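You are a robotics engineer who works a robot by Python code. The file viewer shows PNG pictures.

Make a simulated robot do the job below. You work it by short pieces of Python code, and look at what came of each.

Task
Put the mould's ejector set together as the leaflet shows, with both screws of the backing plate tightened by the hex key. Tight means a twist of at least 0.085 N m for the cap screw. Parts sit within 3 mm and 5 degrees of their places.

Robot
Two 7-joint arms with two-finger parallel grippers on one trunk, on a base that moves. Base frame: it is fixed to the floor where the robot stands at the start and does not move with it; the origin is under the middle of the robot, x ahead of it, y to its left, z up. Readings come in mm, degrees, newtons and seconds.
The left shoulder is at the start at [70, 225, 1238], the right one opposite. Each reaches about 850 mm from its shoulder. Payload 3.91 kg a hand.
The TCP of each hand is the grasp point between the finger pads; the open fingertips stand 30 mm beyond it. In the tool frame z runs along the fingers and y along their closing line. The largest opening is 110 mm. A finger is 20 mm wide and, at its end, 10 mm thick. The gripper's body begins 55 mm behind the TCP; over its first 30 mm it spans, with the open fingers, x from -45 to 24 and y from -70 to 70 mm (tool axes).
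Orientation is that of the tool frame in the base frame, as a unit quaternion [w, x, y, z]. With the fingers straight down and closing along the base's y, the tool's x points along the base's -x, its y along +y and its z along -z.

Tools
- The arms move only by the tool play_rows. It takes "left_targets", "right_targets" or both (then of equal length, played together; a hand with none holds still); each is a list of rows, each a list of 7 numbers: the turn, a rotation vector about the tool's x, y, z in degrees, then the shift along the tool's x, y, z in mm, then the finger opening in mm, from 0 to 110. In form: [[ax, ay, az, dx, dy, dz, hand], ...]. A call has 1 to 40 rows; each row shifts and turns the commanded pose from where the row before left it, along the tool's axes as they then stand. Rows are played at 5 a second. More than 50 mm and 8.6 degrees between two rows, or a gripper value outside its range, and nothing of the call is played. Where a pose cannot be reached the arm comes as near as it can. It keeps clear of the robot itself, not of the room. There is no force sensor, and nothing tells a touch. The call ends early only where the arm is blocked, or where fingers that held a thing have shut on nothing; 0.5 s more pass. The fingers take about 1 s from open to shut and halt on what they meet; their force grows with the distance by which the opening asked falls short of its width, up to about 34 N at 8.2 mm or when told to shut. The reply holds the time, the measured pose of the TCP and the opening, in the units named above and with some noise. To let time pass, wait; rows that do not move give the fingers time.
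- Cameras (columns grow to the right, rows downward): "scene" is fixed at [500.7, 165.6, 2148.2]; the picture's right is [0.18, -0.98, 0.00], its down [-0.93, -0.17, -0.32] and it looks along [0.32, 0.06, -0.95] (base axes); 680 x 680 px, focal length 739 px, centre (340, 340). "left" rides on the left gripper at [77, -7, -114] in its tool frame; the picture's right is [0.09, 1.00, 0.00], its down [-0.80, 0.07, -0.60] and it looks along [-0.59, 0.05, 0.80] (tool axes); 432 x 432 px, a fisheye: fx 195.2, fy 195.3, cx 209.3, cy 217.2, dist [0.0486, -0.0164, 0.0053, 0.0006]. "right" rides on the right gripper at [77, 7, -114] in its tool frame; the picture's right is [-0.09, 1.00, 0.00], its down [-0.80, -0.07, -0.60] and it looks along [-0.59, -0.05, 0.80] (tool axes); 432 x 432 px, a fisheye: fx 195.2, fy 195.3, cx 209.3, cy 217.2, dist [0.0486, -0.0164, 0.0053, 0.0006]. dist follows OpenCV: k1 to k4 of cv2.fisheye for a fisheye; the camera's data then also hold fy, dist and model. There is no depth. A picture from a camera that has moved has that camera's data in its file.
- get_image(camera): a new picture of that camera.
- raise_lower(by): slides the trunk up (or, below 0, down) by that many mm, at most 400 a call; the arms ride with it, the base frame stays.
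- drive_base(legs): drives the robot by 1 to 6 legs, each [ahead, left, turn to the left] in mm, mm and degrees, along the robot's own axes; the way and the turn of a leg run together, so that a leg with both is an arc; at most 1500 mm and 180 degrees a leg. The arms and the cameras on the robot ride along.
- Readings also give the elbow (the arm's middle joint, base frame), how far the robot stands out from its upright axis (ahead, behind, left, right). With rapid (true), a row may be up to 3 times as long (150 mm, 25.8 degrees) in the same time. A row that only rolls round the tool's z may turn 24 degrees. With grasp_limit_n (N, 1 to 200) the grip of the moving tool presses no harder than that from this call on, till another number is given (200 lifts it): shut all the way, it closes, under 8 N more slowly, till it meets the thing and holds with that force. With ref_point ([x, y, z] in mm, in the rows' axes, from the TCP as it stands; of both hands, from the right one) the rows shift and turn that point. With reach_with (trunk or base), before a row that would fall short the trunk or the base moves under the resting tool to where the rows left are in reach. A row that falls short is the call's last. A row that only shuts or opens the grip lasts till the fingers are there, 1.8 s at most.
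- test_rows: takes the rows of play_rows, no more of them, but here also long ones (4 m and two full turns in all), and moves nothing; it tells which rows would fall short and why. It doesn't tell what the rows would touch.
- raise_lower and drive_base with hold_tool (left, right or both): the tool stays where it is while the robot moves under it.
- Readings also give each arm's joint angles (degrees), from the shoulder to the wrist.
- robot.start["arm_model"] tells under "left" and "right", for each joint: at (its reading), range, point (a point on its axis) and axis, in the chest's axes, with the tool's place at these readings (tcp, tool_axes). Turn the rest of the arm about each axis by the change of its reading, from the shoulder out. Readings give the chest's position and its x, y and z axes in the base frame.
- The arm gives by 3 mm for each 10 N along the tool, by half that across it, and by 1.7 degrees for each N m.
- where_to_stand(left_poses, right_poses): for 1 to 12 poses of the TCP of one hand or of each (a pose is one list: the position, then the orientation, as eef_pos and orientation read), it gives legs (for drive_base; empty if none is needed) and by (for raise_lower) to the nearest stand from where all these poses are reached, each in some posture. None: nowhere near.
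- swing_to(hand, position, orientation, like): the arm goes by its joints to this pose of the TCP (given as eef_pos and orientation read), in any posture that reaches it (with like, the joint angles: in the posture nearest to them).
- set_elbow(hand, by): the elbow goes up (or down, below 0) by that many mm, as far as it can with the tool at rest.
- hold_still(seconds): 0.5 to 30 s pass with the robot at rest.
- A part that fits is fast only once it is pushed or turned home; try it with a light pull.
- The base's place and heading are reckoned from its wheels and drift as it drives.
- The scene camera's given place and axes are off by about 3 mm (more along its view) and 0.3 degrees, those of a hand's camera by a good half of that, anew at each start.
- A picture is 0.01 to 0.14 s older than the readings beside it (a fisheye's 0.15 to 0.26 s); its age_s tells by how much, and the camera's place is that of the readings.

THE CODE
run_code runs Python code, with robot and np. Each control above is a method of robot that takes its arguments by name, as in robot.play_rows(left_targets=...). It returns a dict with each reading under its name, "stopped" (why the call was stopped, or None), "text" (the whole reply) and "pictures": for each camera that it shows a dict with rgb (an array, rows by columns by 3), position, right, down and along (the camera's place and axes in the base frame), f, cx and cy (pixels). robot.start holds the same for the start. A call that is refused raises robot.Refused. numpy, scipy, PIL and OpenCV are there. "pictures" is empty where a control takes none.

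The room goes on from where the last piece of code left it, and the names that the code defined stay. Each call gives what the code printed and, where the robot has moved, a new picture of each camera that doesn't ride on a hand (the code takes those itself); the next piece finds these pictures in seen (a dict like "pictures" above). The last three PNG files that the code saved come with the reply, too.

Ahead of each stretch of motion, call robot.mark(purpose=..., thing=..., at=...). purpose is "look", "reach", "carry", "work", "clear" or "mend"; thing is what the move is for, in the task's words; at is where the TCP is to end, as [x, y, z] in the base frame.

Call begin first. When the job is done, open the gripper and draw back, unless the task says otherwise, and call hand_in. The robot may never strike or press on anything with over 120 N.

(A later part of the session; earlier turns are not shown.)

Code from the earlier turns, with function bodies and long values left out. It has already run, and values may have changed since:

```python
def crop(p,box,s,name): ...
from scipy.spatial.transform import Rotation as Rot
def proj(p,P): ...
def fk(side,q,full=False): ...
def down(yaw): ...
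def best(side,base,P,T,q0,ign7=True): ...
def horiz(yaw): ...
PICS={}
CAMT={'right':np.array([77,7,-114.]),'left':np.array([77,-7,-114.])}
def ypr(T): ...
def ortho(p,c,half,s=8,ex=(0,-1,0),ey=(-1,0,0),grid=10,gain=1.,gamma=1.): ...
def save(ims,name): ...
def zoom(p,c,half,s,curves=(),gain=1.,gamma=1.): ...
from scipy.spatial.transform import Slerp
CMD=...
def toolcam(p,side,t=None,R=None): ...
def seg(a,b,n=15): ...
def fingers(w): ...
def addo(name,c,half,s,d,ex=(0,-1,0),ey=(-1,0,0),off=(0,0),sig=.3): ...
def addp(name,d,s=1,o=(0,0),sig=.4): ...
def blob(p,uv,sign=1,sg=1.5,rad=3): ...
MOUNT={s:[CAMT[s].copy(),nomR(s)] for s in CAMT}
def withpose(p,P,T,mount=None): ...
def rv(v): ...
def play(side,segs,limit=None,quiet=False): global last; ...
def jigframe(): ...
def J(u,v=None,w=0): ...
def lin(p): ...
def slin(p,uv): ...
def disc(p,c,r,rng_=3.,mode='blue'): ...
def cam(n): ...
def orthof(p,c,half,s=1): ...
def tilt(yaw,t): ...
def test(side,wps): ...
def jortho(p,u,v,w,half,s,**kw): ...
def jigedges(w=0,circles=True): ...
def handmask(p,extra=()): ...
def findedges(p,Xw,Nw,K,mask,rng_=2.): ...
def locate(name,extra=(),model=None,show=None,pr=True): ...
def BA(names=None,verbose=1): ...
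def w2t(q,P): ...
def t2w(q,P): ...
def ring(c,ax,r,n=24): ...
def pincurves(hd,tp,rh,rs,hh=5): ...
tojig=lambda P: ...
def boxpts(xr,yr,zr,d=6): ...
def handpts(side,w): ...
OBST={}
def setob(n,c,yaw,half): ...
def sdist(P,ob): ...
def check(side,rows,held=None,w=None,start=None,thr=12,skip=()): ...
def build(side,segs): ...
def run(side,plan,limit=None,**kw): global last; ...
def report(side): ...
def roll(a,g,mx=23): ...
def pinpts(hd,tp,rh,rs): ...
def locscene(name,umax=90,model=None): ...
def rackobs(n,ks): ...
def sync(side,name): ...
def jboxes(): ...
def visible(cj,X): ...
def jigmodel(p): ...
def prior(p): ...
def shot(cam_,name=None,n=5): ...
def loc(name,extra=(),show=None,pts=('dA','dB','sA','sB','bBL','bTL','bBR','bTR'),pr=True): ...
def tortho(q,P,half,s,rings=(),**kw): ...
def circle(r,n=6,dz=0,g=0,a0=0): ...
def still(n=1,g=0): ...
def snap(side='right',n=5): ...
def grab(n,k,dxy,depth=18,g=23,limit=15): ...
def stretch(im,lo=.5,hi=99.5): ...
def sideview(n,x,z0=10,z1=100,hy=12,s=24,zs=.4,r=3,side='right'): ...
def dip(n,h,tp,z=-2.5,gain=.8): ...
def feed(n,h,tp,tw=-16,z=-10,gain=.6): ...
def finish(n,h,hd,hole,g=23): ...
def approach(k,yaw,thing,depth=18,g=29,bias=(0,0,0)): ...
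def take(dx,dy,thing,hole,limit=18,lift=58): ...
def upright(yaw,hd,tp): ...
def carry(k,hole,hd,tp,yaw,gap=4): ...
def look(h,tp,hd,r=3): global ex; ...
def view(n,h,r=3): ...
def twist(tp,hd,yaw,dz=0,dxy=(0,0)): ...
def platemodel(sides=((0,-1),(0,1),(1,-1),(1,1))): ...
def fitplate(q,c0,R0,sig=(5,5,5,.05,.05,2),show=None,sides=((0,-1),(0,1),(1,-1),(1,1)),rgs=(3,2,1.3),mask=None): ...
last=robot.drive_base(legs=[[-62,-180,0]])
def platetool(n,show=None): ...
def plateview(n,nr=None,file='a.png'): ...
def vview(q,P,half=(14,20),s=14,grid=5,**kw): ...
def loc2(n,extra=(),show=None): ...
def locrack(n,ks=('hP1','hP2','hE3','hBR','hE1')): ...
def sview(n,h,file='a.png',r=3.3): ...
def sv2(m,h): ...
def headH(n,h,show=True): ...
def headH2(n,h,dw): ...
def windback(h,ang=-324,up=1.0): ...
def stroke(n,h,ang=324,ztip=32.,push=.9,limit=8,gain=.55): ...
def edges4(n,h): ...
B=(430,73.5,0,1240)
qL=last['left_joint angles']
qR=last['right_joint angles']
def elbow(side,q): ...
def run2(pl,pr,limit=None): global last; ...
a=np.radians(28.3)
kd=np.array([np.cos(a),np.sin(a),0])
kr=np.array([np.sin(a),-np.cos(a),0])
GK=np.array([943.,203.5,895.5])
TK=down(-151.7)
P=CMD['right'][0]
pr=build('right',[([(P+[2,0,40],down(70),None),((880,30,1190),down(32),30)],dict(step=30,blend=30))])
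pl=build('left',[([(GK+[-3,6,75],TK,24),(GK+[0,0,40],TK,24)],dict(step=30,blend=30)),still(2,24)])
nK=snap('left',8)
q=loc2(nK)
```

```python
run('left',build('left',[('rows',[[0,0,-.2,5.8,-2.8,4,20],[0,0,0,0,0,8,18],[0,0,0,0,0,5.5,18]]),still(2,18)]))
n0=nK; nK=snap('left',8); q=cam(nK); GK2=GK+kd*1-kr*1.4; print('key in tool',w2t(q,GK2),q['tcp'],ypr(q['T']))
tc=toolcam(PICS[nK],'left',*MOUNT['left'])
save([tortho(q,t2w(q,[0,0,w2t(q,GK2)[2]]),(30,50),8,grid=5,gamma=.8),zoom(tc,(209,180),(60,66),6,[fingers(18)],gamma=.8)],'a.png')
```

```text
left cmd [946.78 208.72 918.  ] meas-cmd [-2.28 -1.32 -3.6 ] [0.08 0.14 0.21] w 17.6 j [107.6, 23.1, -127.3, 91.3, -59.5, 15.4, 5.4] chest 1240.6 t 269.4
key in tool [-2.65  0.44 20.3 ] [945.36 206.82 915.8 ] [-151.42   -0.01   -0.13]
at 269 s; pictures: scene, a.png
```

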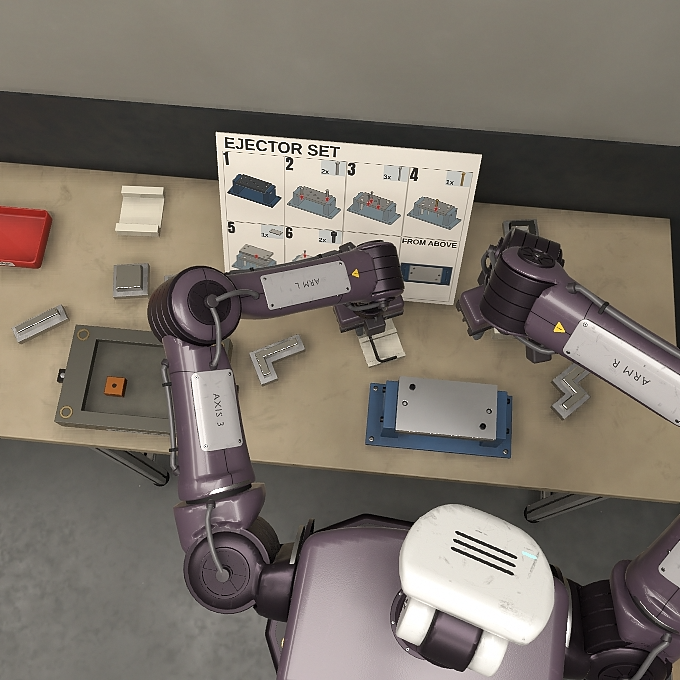

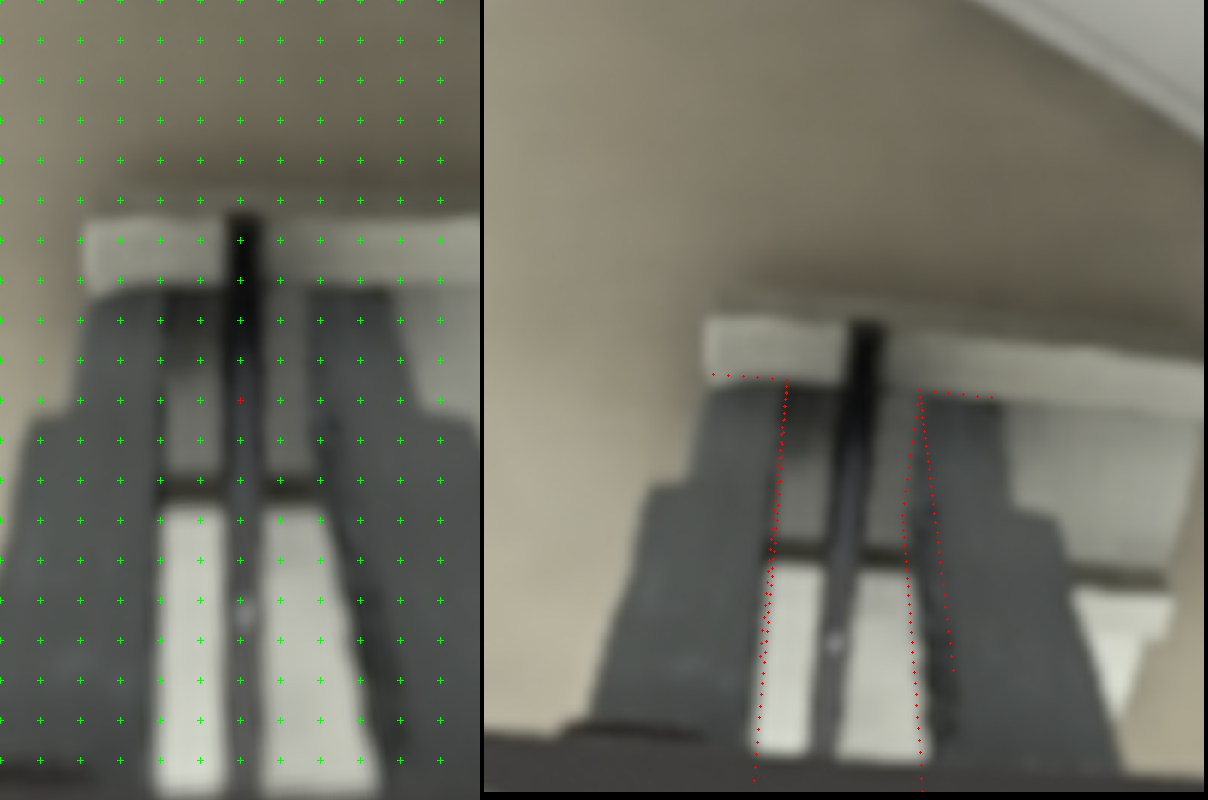

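```python
run('left',build('left',[('rows',[[0,0,0,0,.45,0,18]]),0,still(1,0)]),limit=28)
nK1=snap('left',8); q=cam(nK1); KPICK=(q['tcp'].copy(),q['T'].copy(),[np.copy(e) for e in CMD['left']]); print(q['tcp'],ypr(q['T']))
robot.mark(purpose='carry',thing='hex key',at=[924,128,1055])
P=CMD['left'][0]
run('left',build('left',[([(P+[0,0,40],None,None)],dict(step=14)),still(1,0)]))
nK2=snap('left',8)
def toolview(n,side,z,half=(30,50),s=8,c=(0,0),**kw):
    tc=toolcam(PICS[n],side,*MOUNT[side]); return ortho(tc,(c[0],c[1],z),half,s,ex=(0,1,0),ey=(-1,0,0),**kw)
save([toolview(m,'left',20.3,grid=5,gamma=.8) for m in (nK,nK1,nK2)],'a.png')
nR=snap('right',6); crop(PICS[nR],(0,0,432,300),3,'b.png')
```

```text
left cmd [946.99 208.32 918.  ] meas-cmd [-2.09 -1.12 -3.2 ] [-0.08  0.33  0.1 ] w 4.6 j [107.6, 23.0, -127.2, 91.1, -59.6, 15.6, 5.3] chest 1240.6 t 270.7
[945.71 206.58 916.19] [-151.46   -0.2    -0.1 ]
left cmd [946.99 208.32 958.  ] meas-cmd [-3.19 -0.62 -1.3 ] [-0.08  0.33  0.1 ] w 4.6 j [112.0, 24.4, -125.0, 93.2, -63.4, 18.6, 5.3] chest 1240.6 t 271.9
at 272 s; pictures: scene, a.png, b.png
```

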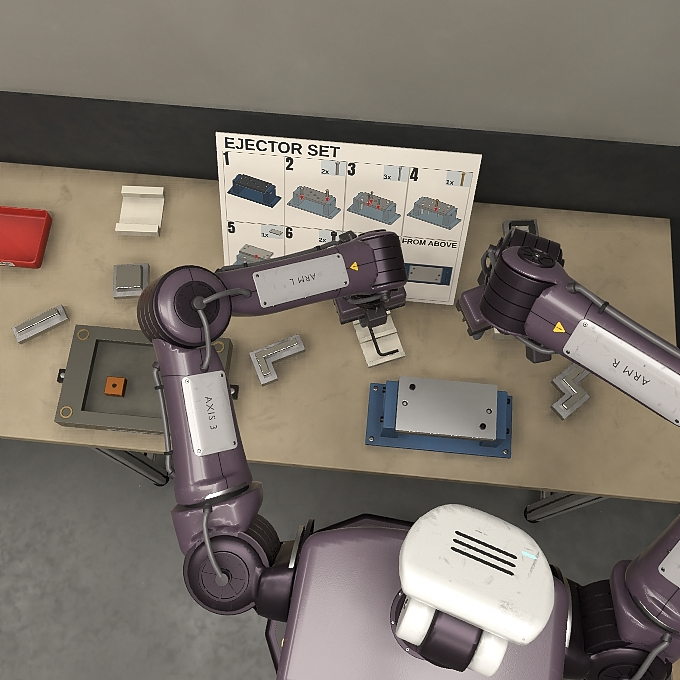

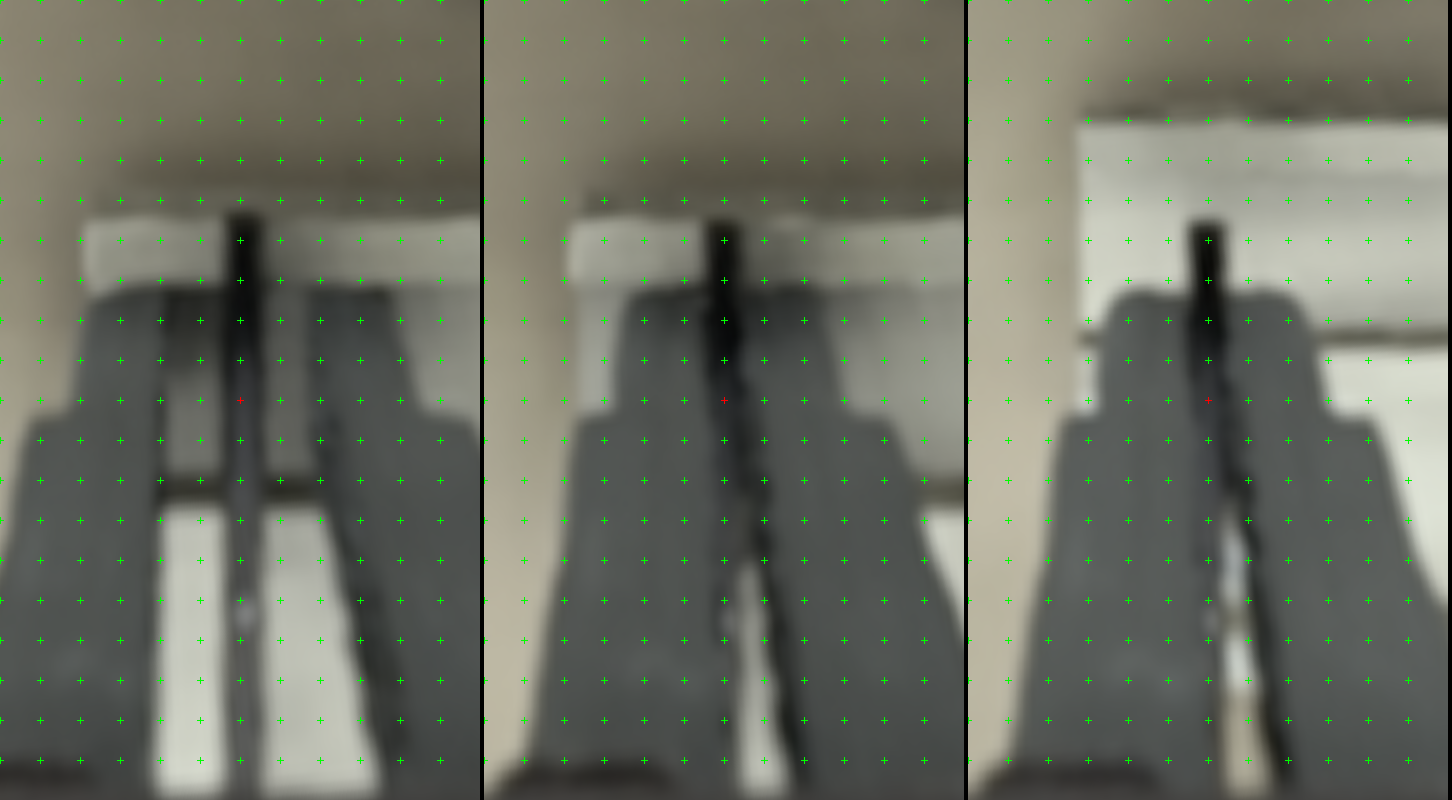

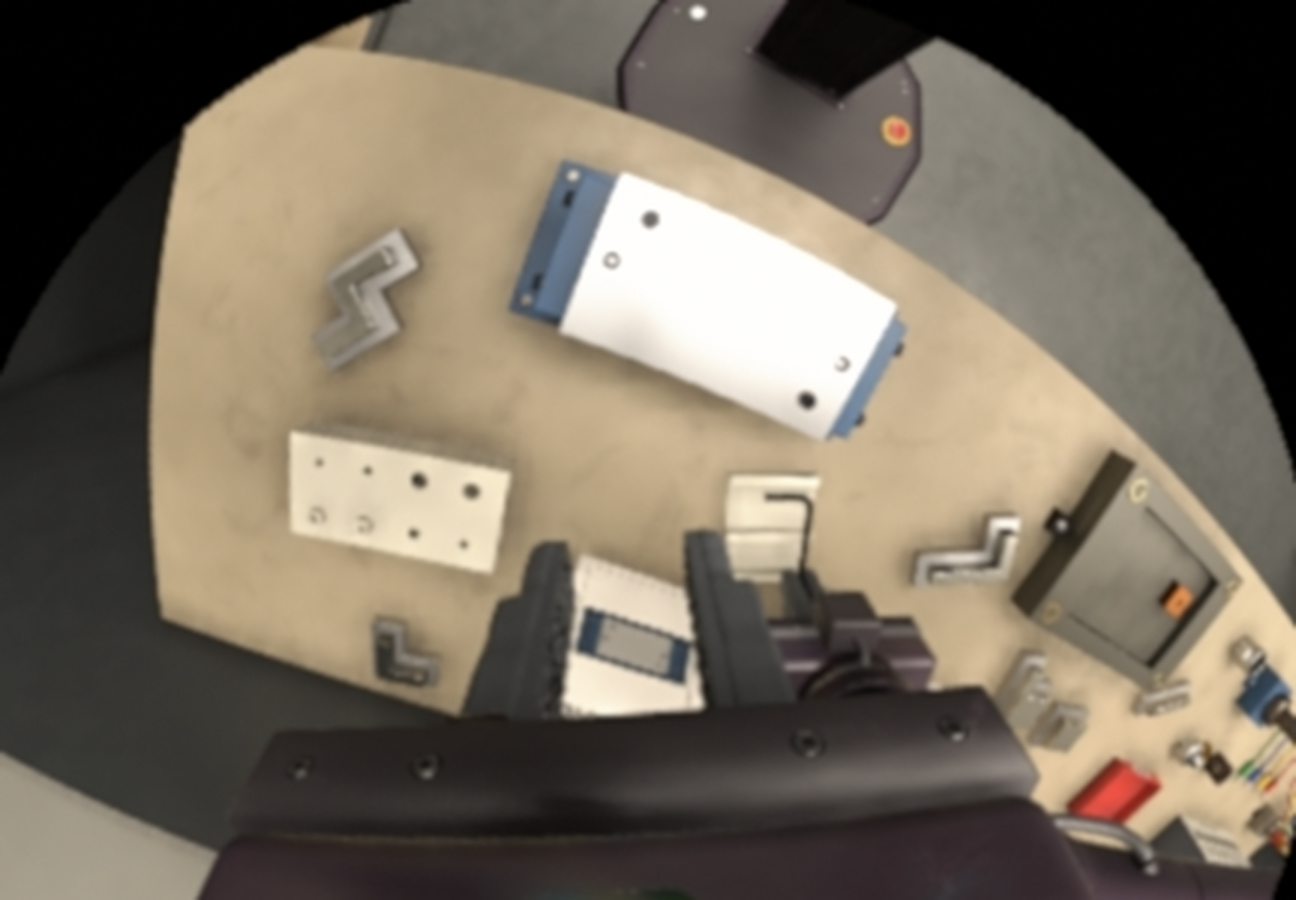

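```python
def keypts(n=1.5):
    """key centre line: origin at the corner, long arm along +z, short leg along -x"""
    t=np.linspace(0,np.pi/2,8); return np.vstack([seg((0,0,92.8),(0,0,9),int(84/n)),np.stack([-9+9*np.cos(t),0*t,9-9*np.sin(t)],-1),seg((-9,0,0),(-32.7,0,0),int(24/n))])
KL=(np.array([-69.5,0,20.3]),np.array([[0,-1,0],[0,0,-1],[1,0,0.]]).T)   # key frame in left tool
print(np.linalg.det(KL[1]))
KEYL=KL[0]+keypts()@KL[1].T
def handob(side,P=None,T=None,w=None):
    P=CMD[side][0] if P is None else P; T=CMD[side][1] if T is None else T; w=last[side+'_grip_width'] if w is None else w; y=CAMT[side][1]
    for nm,b in {'of':((-10,10),(-w/2-14,w/2+14),(-55,30)),'ob':((-45,24),(-70,70),(-115,-55)),'ow':((-55,55),(-55,55),(-330,-115)),'oc':((24,103),(y-15,y+15),(-143,-105))}.items():
        b=np.array(b,float); OBST[nm]=(P+T@b.mean(1),T.copy(),(b[:,1]-b[:,0])/2)
def ikpath(side,rows,every=3):
    P,T,_=CMD[side]; q=last[side+'_joint angles']
    for i,rw in enumerate(rows):
        P,T=P+T@rw[3:6],T@rv(rw[:3])
        if i%every==every-1 or i==len(rows)-1: b=best(side,B,P,T,q); q=b[0]; print(i,P.round(0),b,elbow(side,q))
handob('right')
PSI=-58; TL=horiz(PSI); KH=np.array([935.,110,1055]); PLH=KH-TL[:,2]*20.3
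P,T,_=CMD['left']; sl=Slerp([0,1],Rot.from_matrix([T,TL]))
plan=build('left',[([((935,185,1030),sl(.4).as_matrix(),None),(PLH,TL,None)],dict(step=30,astep=7,blend=60)),still(2,0)])
check('left',plan[0],held=KEYL,w=5,thr=45); ikpath('left',plan[0])
print('corner',PLH+TL@KL[0],'tip',PLH+TL@KEYL[0],'short tip',PLH+TL@KEYL[-1],'key axes',ypr(TL@KL[1]))
print(robot.test_rows(left_targets=plan[0])['text'])
```

```text
1.0
rows 21 clearance {('fing', 'keyrest'): (30.5, 0), ('held', 'keyrest'): (40.2, 0)} end [ 924.24  127.22 1055.  ]
2 [943. 200. 983.] (array([ 111.,   34., -121.,   94.,  -59.,   25.,   11.]), 25, np.float64(0.0)) (array([ 745.,  452., 1324.]), array([ 926.,  249., 1236.]))
5 [ 938.  190. 1013.] (array([ 107.,   46., -113.,   98.,  -53.,   29.,   21.]), 31, np.float64(0.0)) (array([ 715.,  502., 1298.]), array([ 915.,  305., 1244.]))
8 [ 934.  178. 1032.] (array([  97.,   56., -102.,  103.,  -44.,   29.,   32.]), 40, np.float64(0.0)) (array([ 684.,  536., 1259.]), array([ 893.,  345., 1227.]))
11 [ 931.  162. 1040.] (array([ 74.,  64., -83., 109., -33.,  25.,  42.]), 35, np.float64(0.0)) (array([ 645.,  560., 1202.]), array([ 860.,  373., 1176.]))
14 [ 928.  146. 1047.] (array([ 29.,  58., -38., 113., -34.,  16.,  43.]), 31, np.float64(0.0)) (array([ 597.,  547., 1100.]), array([ 828.,  380., 1124.]))
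17 [ 925.  130. 1054.] (array([  4.,  37., -14., 117., -37.,   6.,  39.]), 27, np.float64(0.0)) (array([ 538.,  475., 1000.]), array([ 789.,  357., 1069.]))
20 [ 924.  127. 1055.] (array([  1.,  33., -12., 118., -36.,   5.,  38.]), 26, np.float64(0.0)) (array([526., 459., 987.]), array([ 779.,  350., 1060.]))
corner [ 935.   110.  1124.5] tip [ 935.   110.  1031.7] short tip [ 962.73  127.33 1124.5 ] key axes [32.  0.  0.]
every row is in reach
at 272 s; pictures: scene
```

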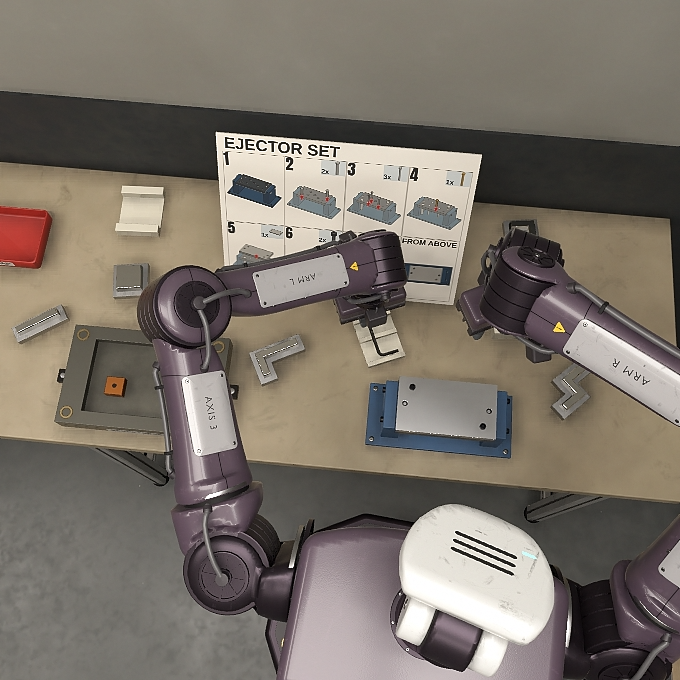

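```python
run('left',plan); print(last['left_elbow'])
nL=snap('left',8); nR=snap('right',8); qr=loc2(nR); ql=cam(nL); print(ql['tcp'],ql['T'].round(4))
KW=t2w(ql,KEYL); print('corner',t2w(ql,KL[0]),'tip',KW[0])
crop(PICS[nL],(0,0,432,432),2.5,'a.png')
u=proj(qr,KW); save(zoom(qr,u.mean(0),(60,60),9,[KW[::3]],gamma=.7),'b.png')
save([toolview(m,'left',20.3,grid=5,gamma=.8) for m in (nK2,nL)],'c.png')
```

```text
left cmd [ 924.24  127.22 1055.  ] meas-cmd [-3.54 -0.12 -1.6 ] [0.23 0.24 0.23] w 4.6 j [63.8, 65.4, -98.6, 119.9, 20.4, 7.1, 64.5] chest 1239.7 t 276.7
[623.9, 563.3, 1173.9]
R130 tcp [ 879.82   29.57 1190.75] [31.94 -0.04  0.02] d [-0.    0.25 -0.67 -0.19 -0.03 -0.2 ] n 181 rms 0.22 tcp-cmd [-0.18 -0.43  0.75]
    {}
[ 921.79  126.51 1054.43] [[-0.    0.85  0.53]
 [ 0.01  0.53 -0.85]
 [-1.   -0.   -0.01]]
corner [ 932.93  108.93 1123.78] tip [ 932.51  109.47 1030.98]
at 277 s; pictures: scene, a.png, b.png, c.png
```

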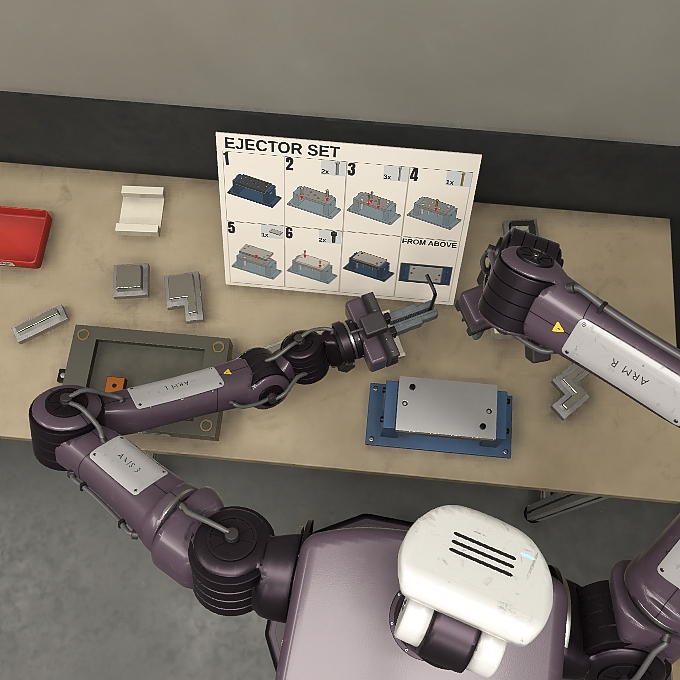

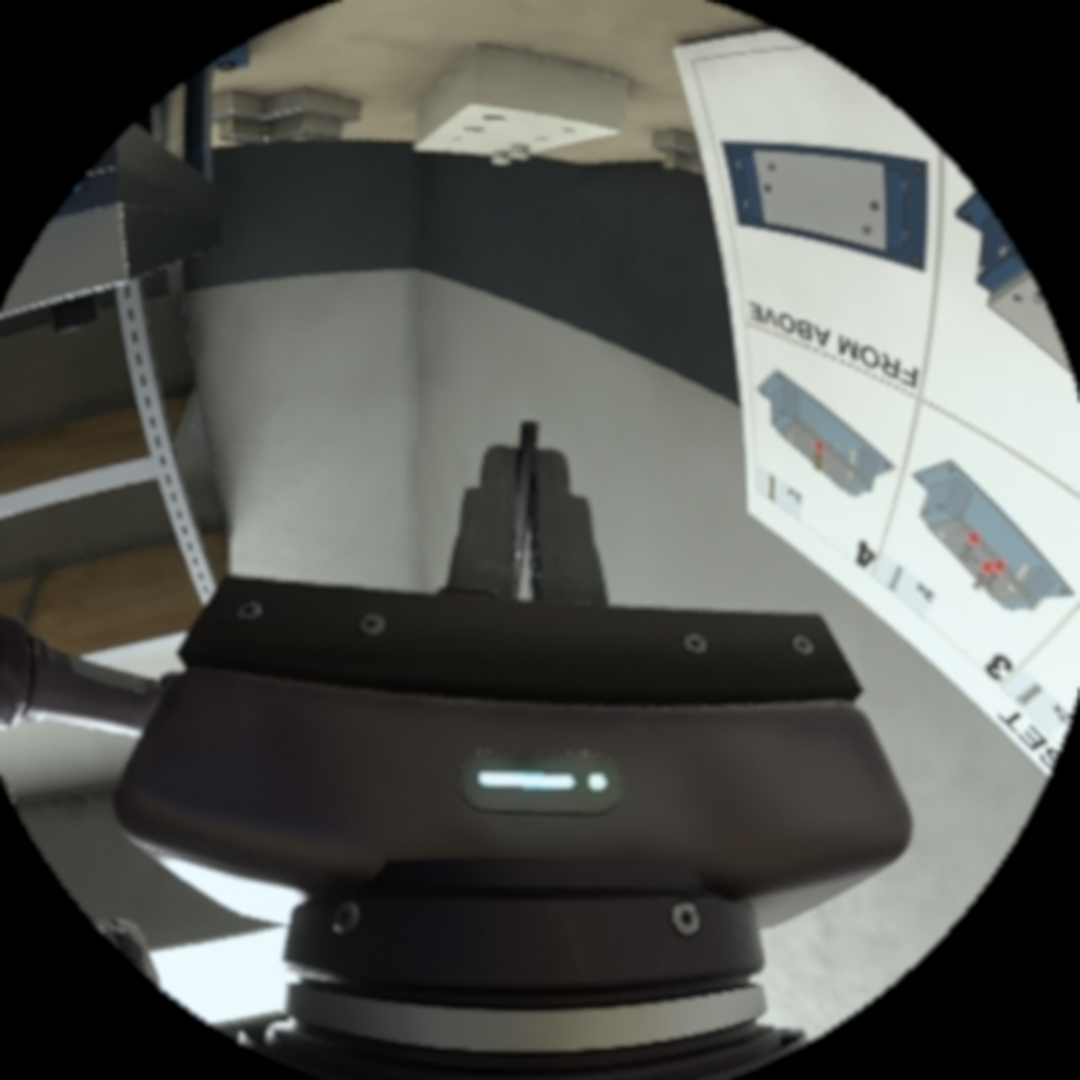

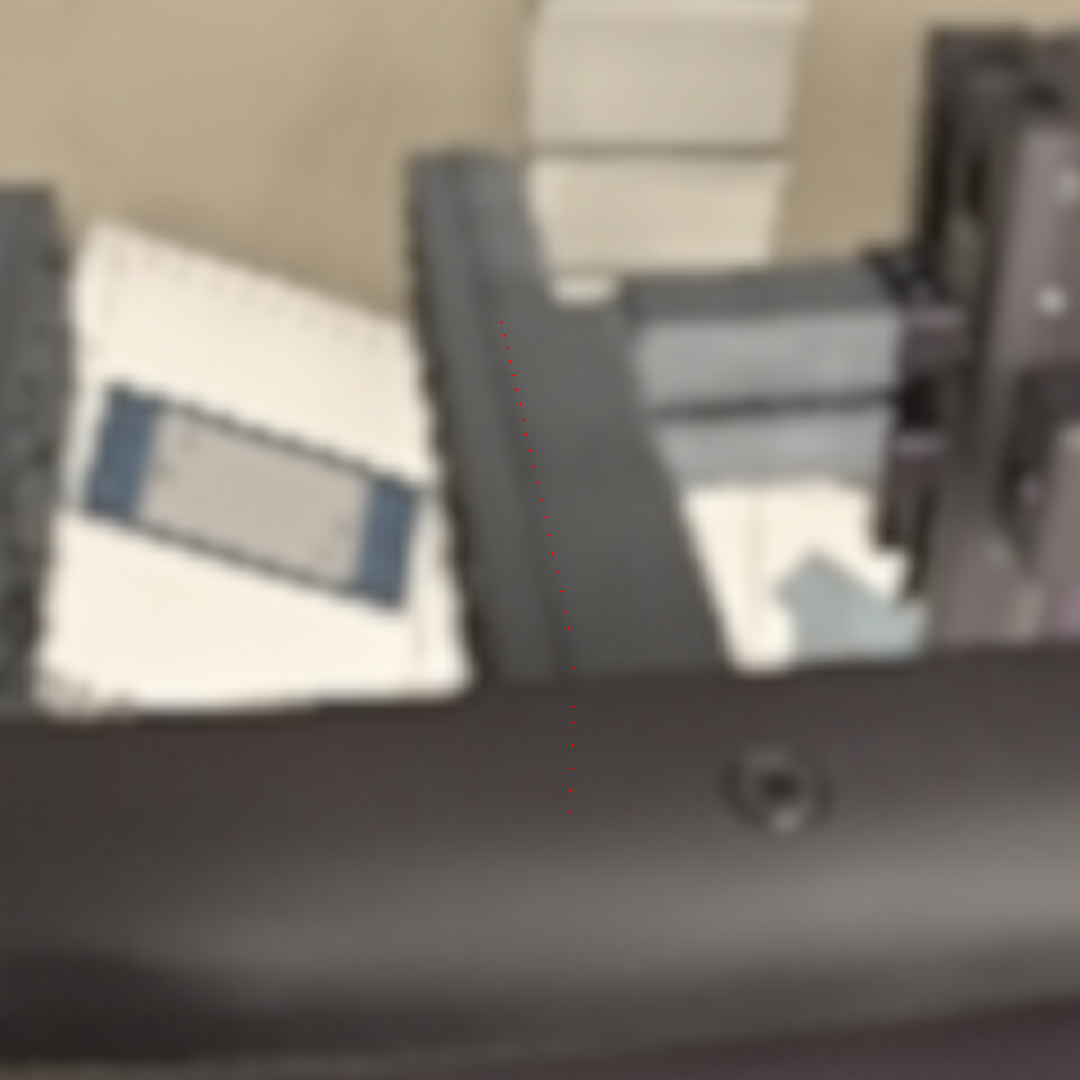

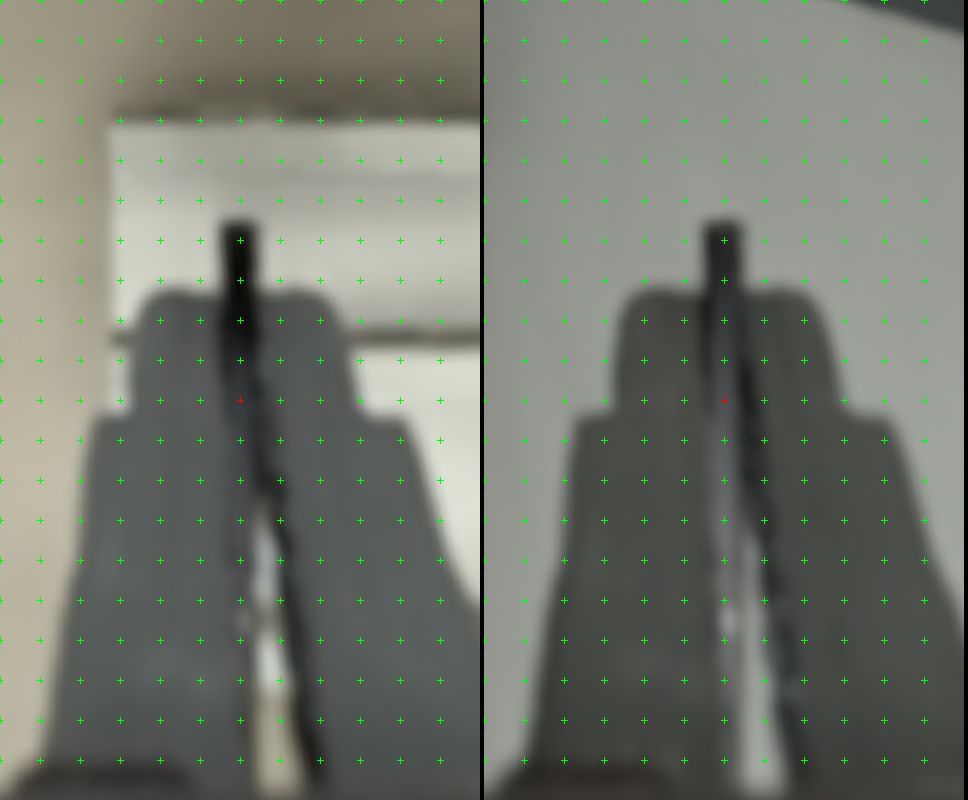

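```python
handob('left',ql['tcp'],ql['T'])
TRK=ql['T']@KL[1]; CK=t2w(ql,KL[0]); GR=CK+TRK[:,2]*12
plan=build('right',[([(GR+[0,0,62],TRK,26),(GR,TRK,20)],dict(step=28,blend=25)),still(2,20)])
check('right',plan[0],thr=30); print(robot.test_rows(right_targets=plan[0])['text'])
robot.mark(purpose='reach',thing='hex key',at=GR.tolist())
run('right',plan)
nL0=nL; nL=snap('left',8); nR=snap('right',8); qr=loc2(nR); ql=cam(nL); print('left',ql['tcp'])
KW=t2w(ql,KEYL); print('corner in R',w2t(qr,t2w(ql,KL[0])),'tip in R',w2t(qr,KW[0]))
save([zoom(qr,(209,185),(45,65),8,[KW[::3]],gamma=.7),zoom(ql,(209,190),(45,65),8,gamma=.7)],'a.png')
save([sideview(nR,0,-30,100,hy=12,s=18,zs=.4,r=2.5),stretch(vview(cam(nL0),J('sA',10),(25,22),20,grid=5,gamma=.5))],'b.png')
```

```text
rows 9 clearance {('fing', 'of'): (17.5, 8)} end [ 932.88  109.   1111.78]
every row is in reach
right cmd [ 932.88  109.   1111.78] meas-cmd [ 1.72 -0.6  -0.88] [ 0.22 -0.1   0.4 ] w 21.5 j [130.4, -1.9, -122.1, 79.6, -63.9, 45.6, 138.5] chest 1239.2 t 278.8
R132 tcp [ 936.    107.43 1109.77] [32.51 -0.08  0.47] d [ 0.57 -1.21 -1.1  -0.02 -0.06 -0.14] n 106 rms 0.22 tcp-cmd [ 3.12 -1.57 -2.01]
    {'bTL': [0.1, -0.1]}
left [ 921.53  126.44 1054.48]
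corner in R [  2.03   3.12 -14.04] tip in R [ 2.21  3.04 78.76]
at 279 s; pictures: scene, a.png, b.png
```

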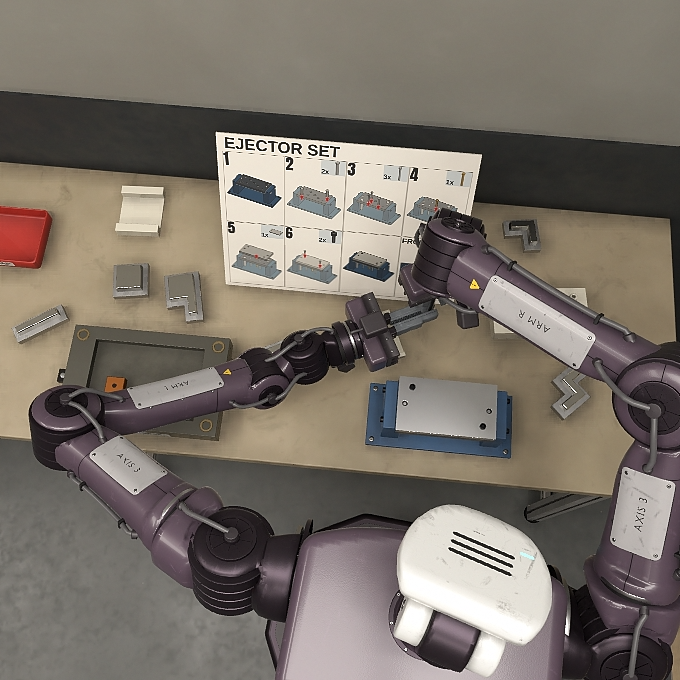

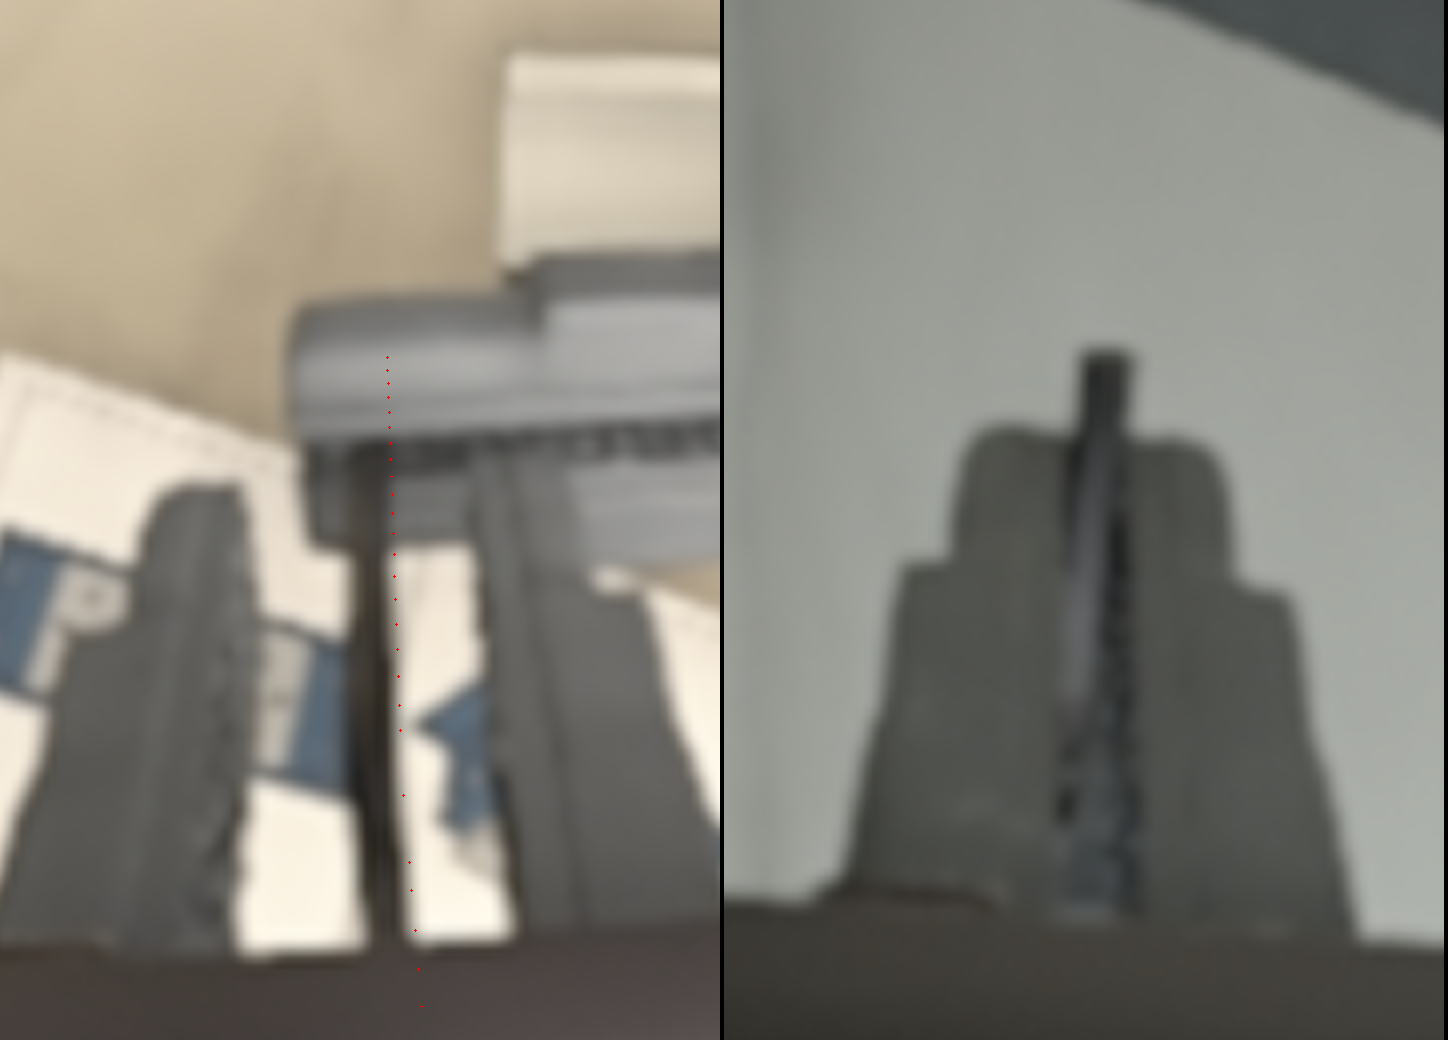

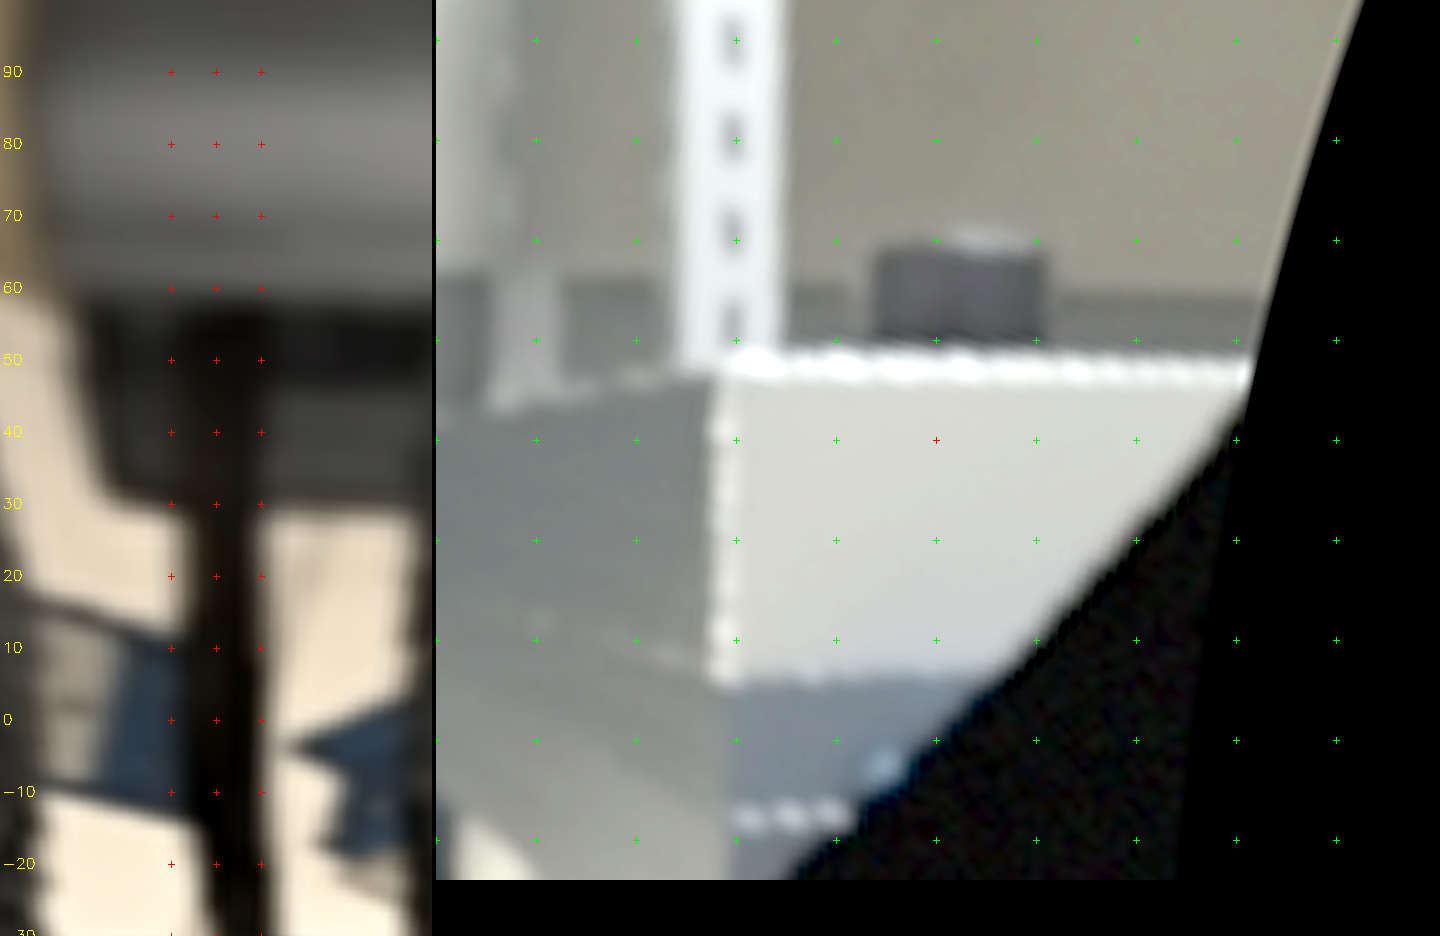

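```python
run('right',build('right',[('rows',[[0,0,.3,1.9,.4,0,16]]),0,still(1,0)]),limit=30)
nR0=nR; nL=snap('left',8); nR=snap('right',8); qr=loc2(nR); ql=cam(nL); print('left',ql['tcp'],last['left_grip_width'])
KW=t2w(ql,KEYL); print('corner in R',w2t(qr,t2w(ql,KL[0])),'tip in R',w2t(qr,KW[0]))
HAND=dict(L=(ql['tcp'].copy(),ql['T'].copy()),R=(qr['tcp'].copy(),qr['T'].copy()),cl=[np.copy(e) for e in CMD['left']],cr=[np.copy(e) for e in CMD['right']],nR=nR,nL=nL)
save([zoom(qr,(209,185),(45,65),8,gamma=.7),zoom(ql,(209,190),(45,65),8,gamma=.7)],'a.png')
save([sideview(m,0,-30,110,hy=14,s=18,zs=.4,r=2.5) for m in (nR0,nR)],'b.png')
```

```text
right cmd [ 931.06  108.32 1111.79] meas-cmd [ 1.94  0.68 -0.79] [ 0.33 -0.07  0.12] w 4.3 j [130.5, -1.2, -121.5, 80.5, -64.2, 45.2, 139.2] chest 1239.2 t 280.1
R134 tcp [ 933.11  106.52 1110.21] [32.03 -0.04  0.63] d [-0.29 -1.97 -1.14  0.01 -0.02 -0.06] n 111 rms 0.20 tcp-cmd [ 2.05 -1.8  -1.57]
    {'bTL': [0.0, -0.0]}
left [ 921.4   126.32 1054.48] 4.6
corner in R [ -0.71   2.33 -13.59] tip in R [-0.57  2.   79.21]
at 280 s; pictures: scene, a.png, b.png
```

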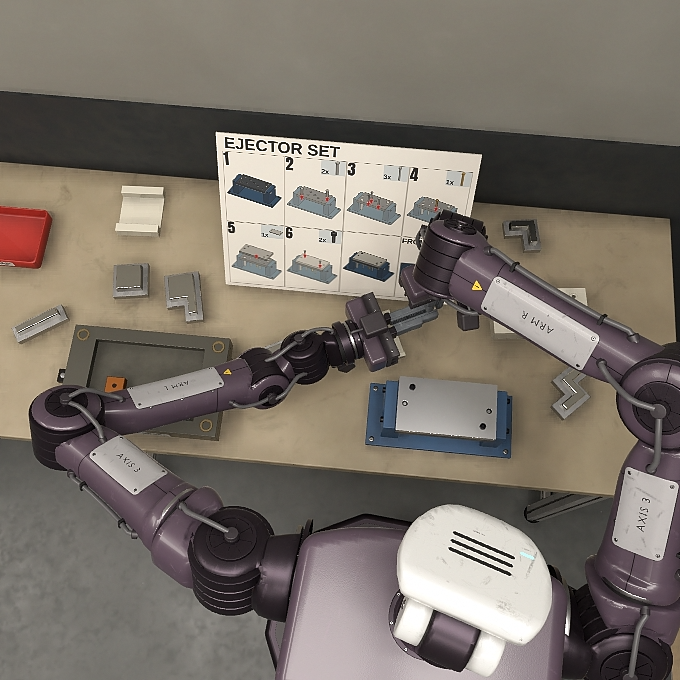

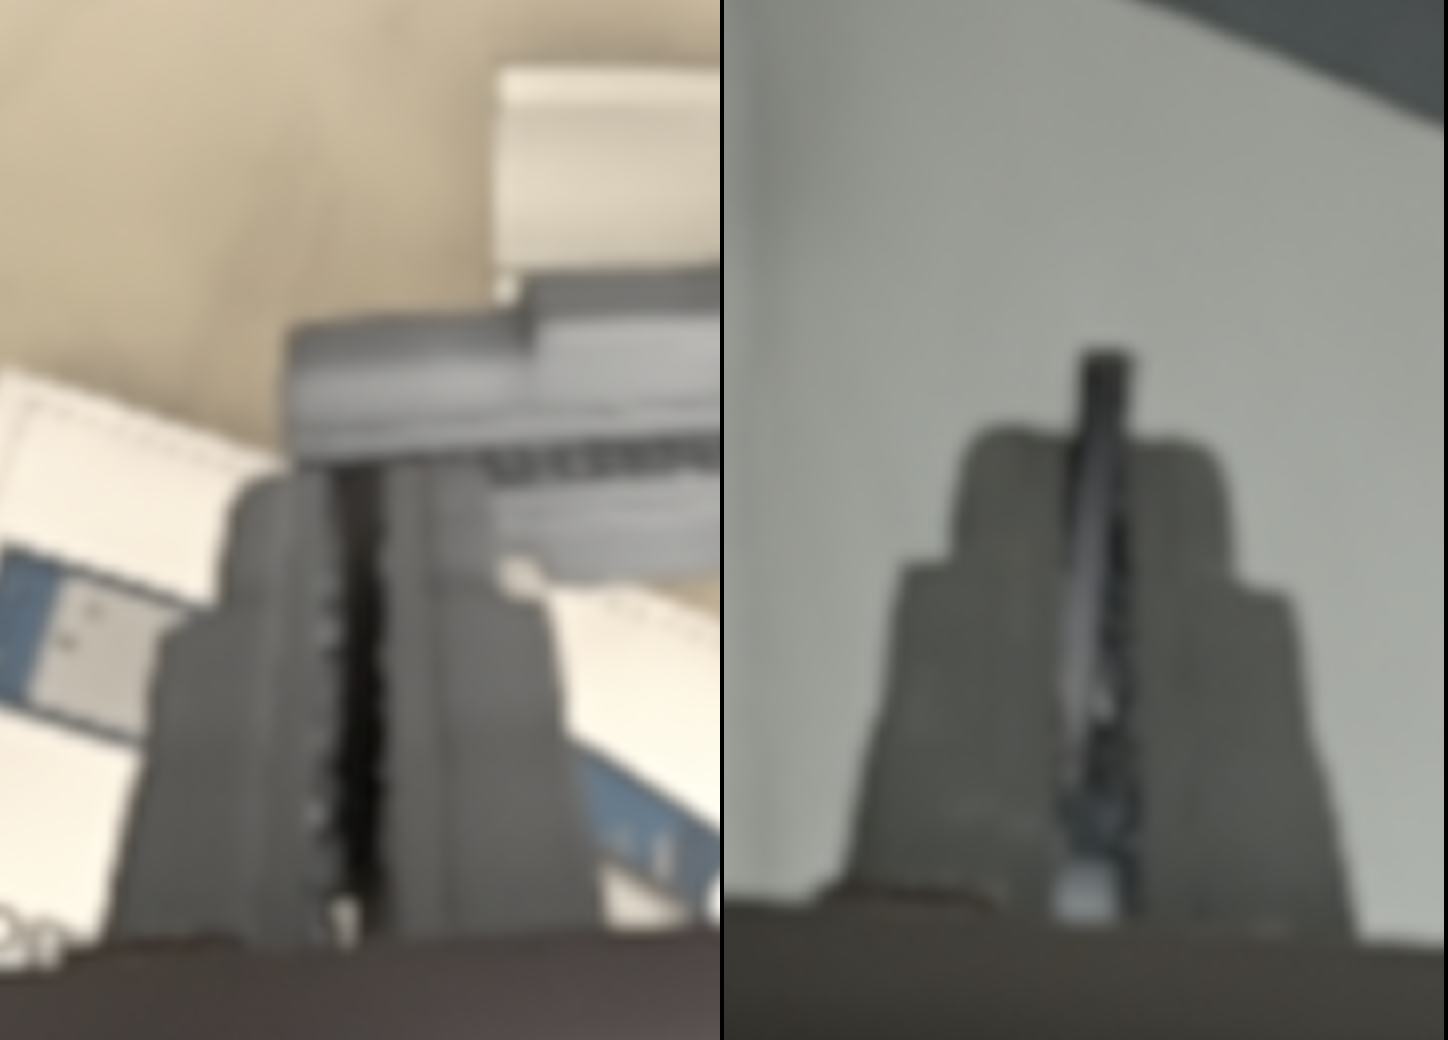

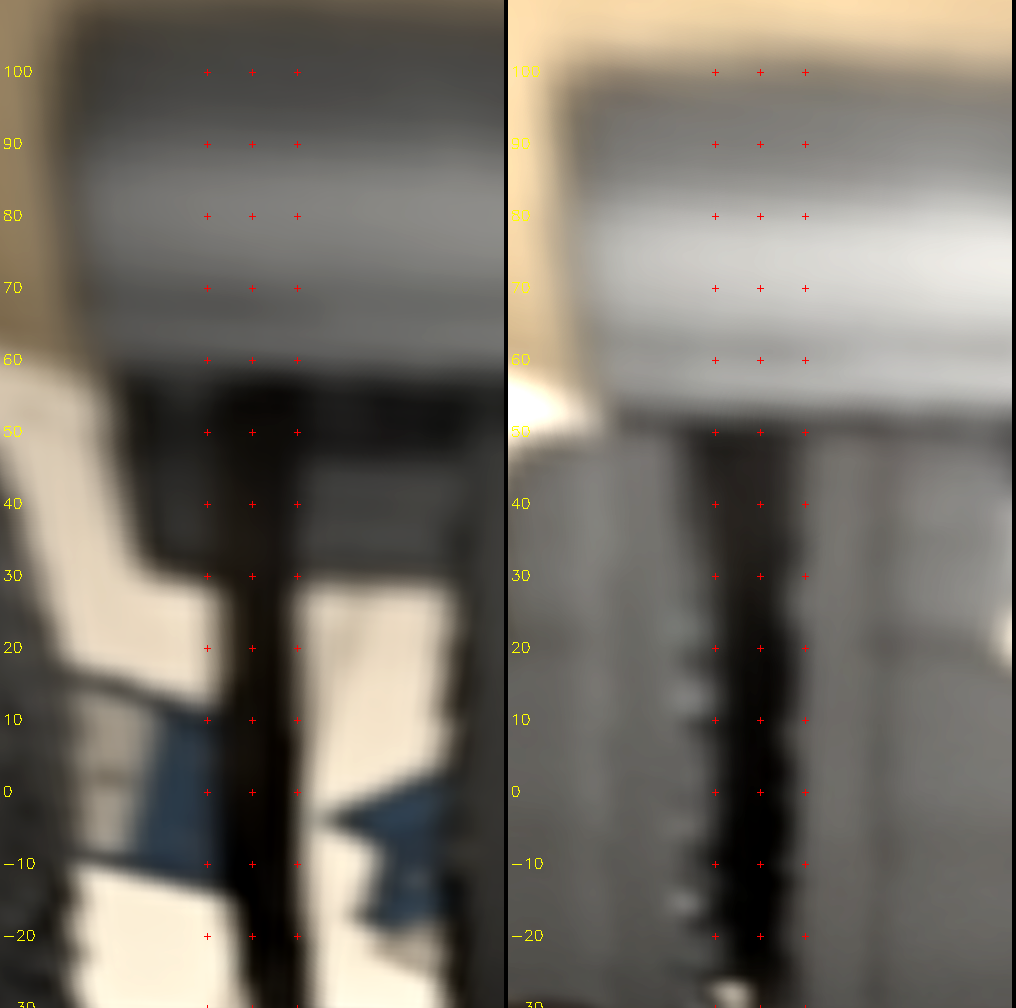

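```python
PARK=np.array([863.,222,1069])
robot.mark(purpose='clear',thing='hex key',at=PARK.tolist())
run('left',build('left',[44,still(1,44)]))
nLa=snap('left',10); nRa=snap('right',6)
plan=build('left',[([(CMD['left'][0]-TL[:,2]*30,None,None),(PARK,None,None)],dict(step=30)),still(1,44)])
check('left',plan[0],thr=30,skip=('of','ob','ow','oc')); print(robot.test_rows(left_targets=plan[0])['text'])
run('left',plan)
nL=snap('left',10); nR=snap('right',10); qr=loc2(nR)
save([toolview(nLa,'left',21.5,half=(25,55),s=9,c=(-18,0),grid=5,gamma=.6),sideview(nRa,0,-30,110,hy=12,s=18,zs=.4,r=2.5),sideview(nR,0,-30,110,hy=12,s=18,zs=.4,r=2.5)],'a.png')
save(np.ascontiguousarray(zoom(PICS[nL],(216,140),(216,140),3.2,gamma=.7)[::-1,::-1]),'b.png')
```

```text
left cmd [ 924.24  127.22 1055.  ] meas-cmd [-3.44 -0.22 -1.5 ] [0.09 0.32 0.23] w 44.1 j [63.8, 65.4, -98.5, 120.0, 20.3, 7.1, 64.6] chest 1239.2 t 281.3
rows 6 clearance {} end [ 863.  222. 1069.]
every row is in reach
left cmd [ 863.  222. 1069.] meas-cmd [-2.7 -1.5 -0.2] [0.16 0.28 0.3 ] w 44.1 j [60.7, 88.9, -98.9, 130.1, 20.4, 21.1, 64.1] chest 1239.8 t 282.8
R138 tcp [ 932.96  106.67 1110.06] [32.    0.02  0.72] d [-0.39 -1.06 -0.62  0.01  0.01 -0.12] n 113 rms 0.21 tcp-cmd [ 1.91 -1.65 -1.73]
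    {'bTL': [0.1, -0.0]}
at 283 s; pictures: scene, a.png, b.png
```

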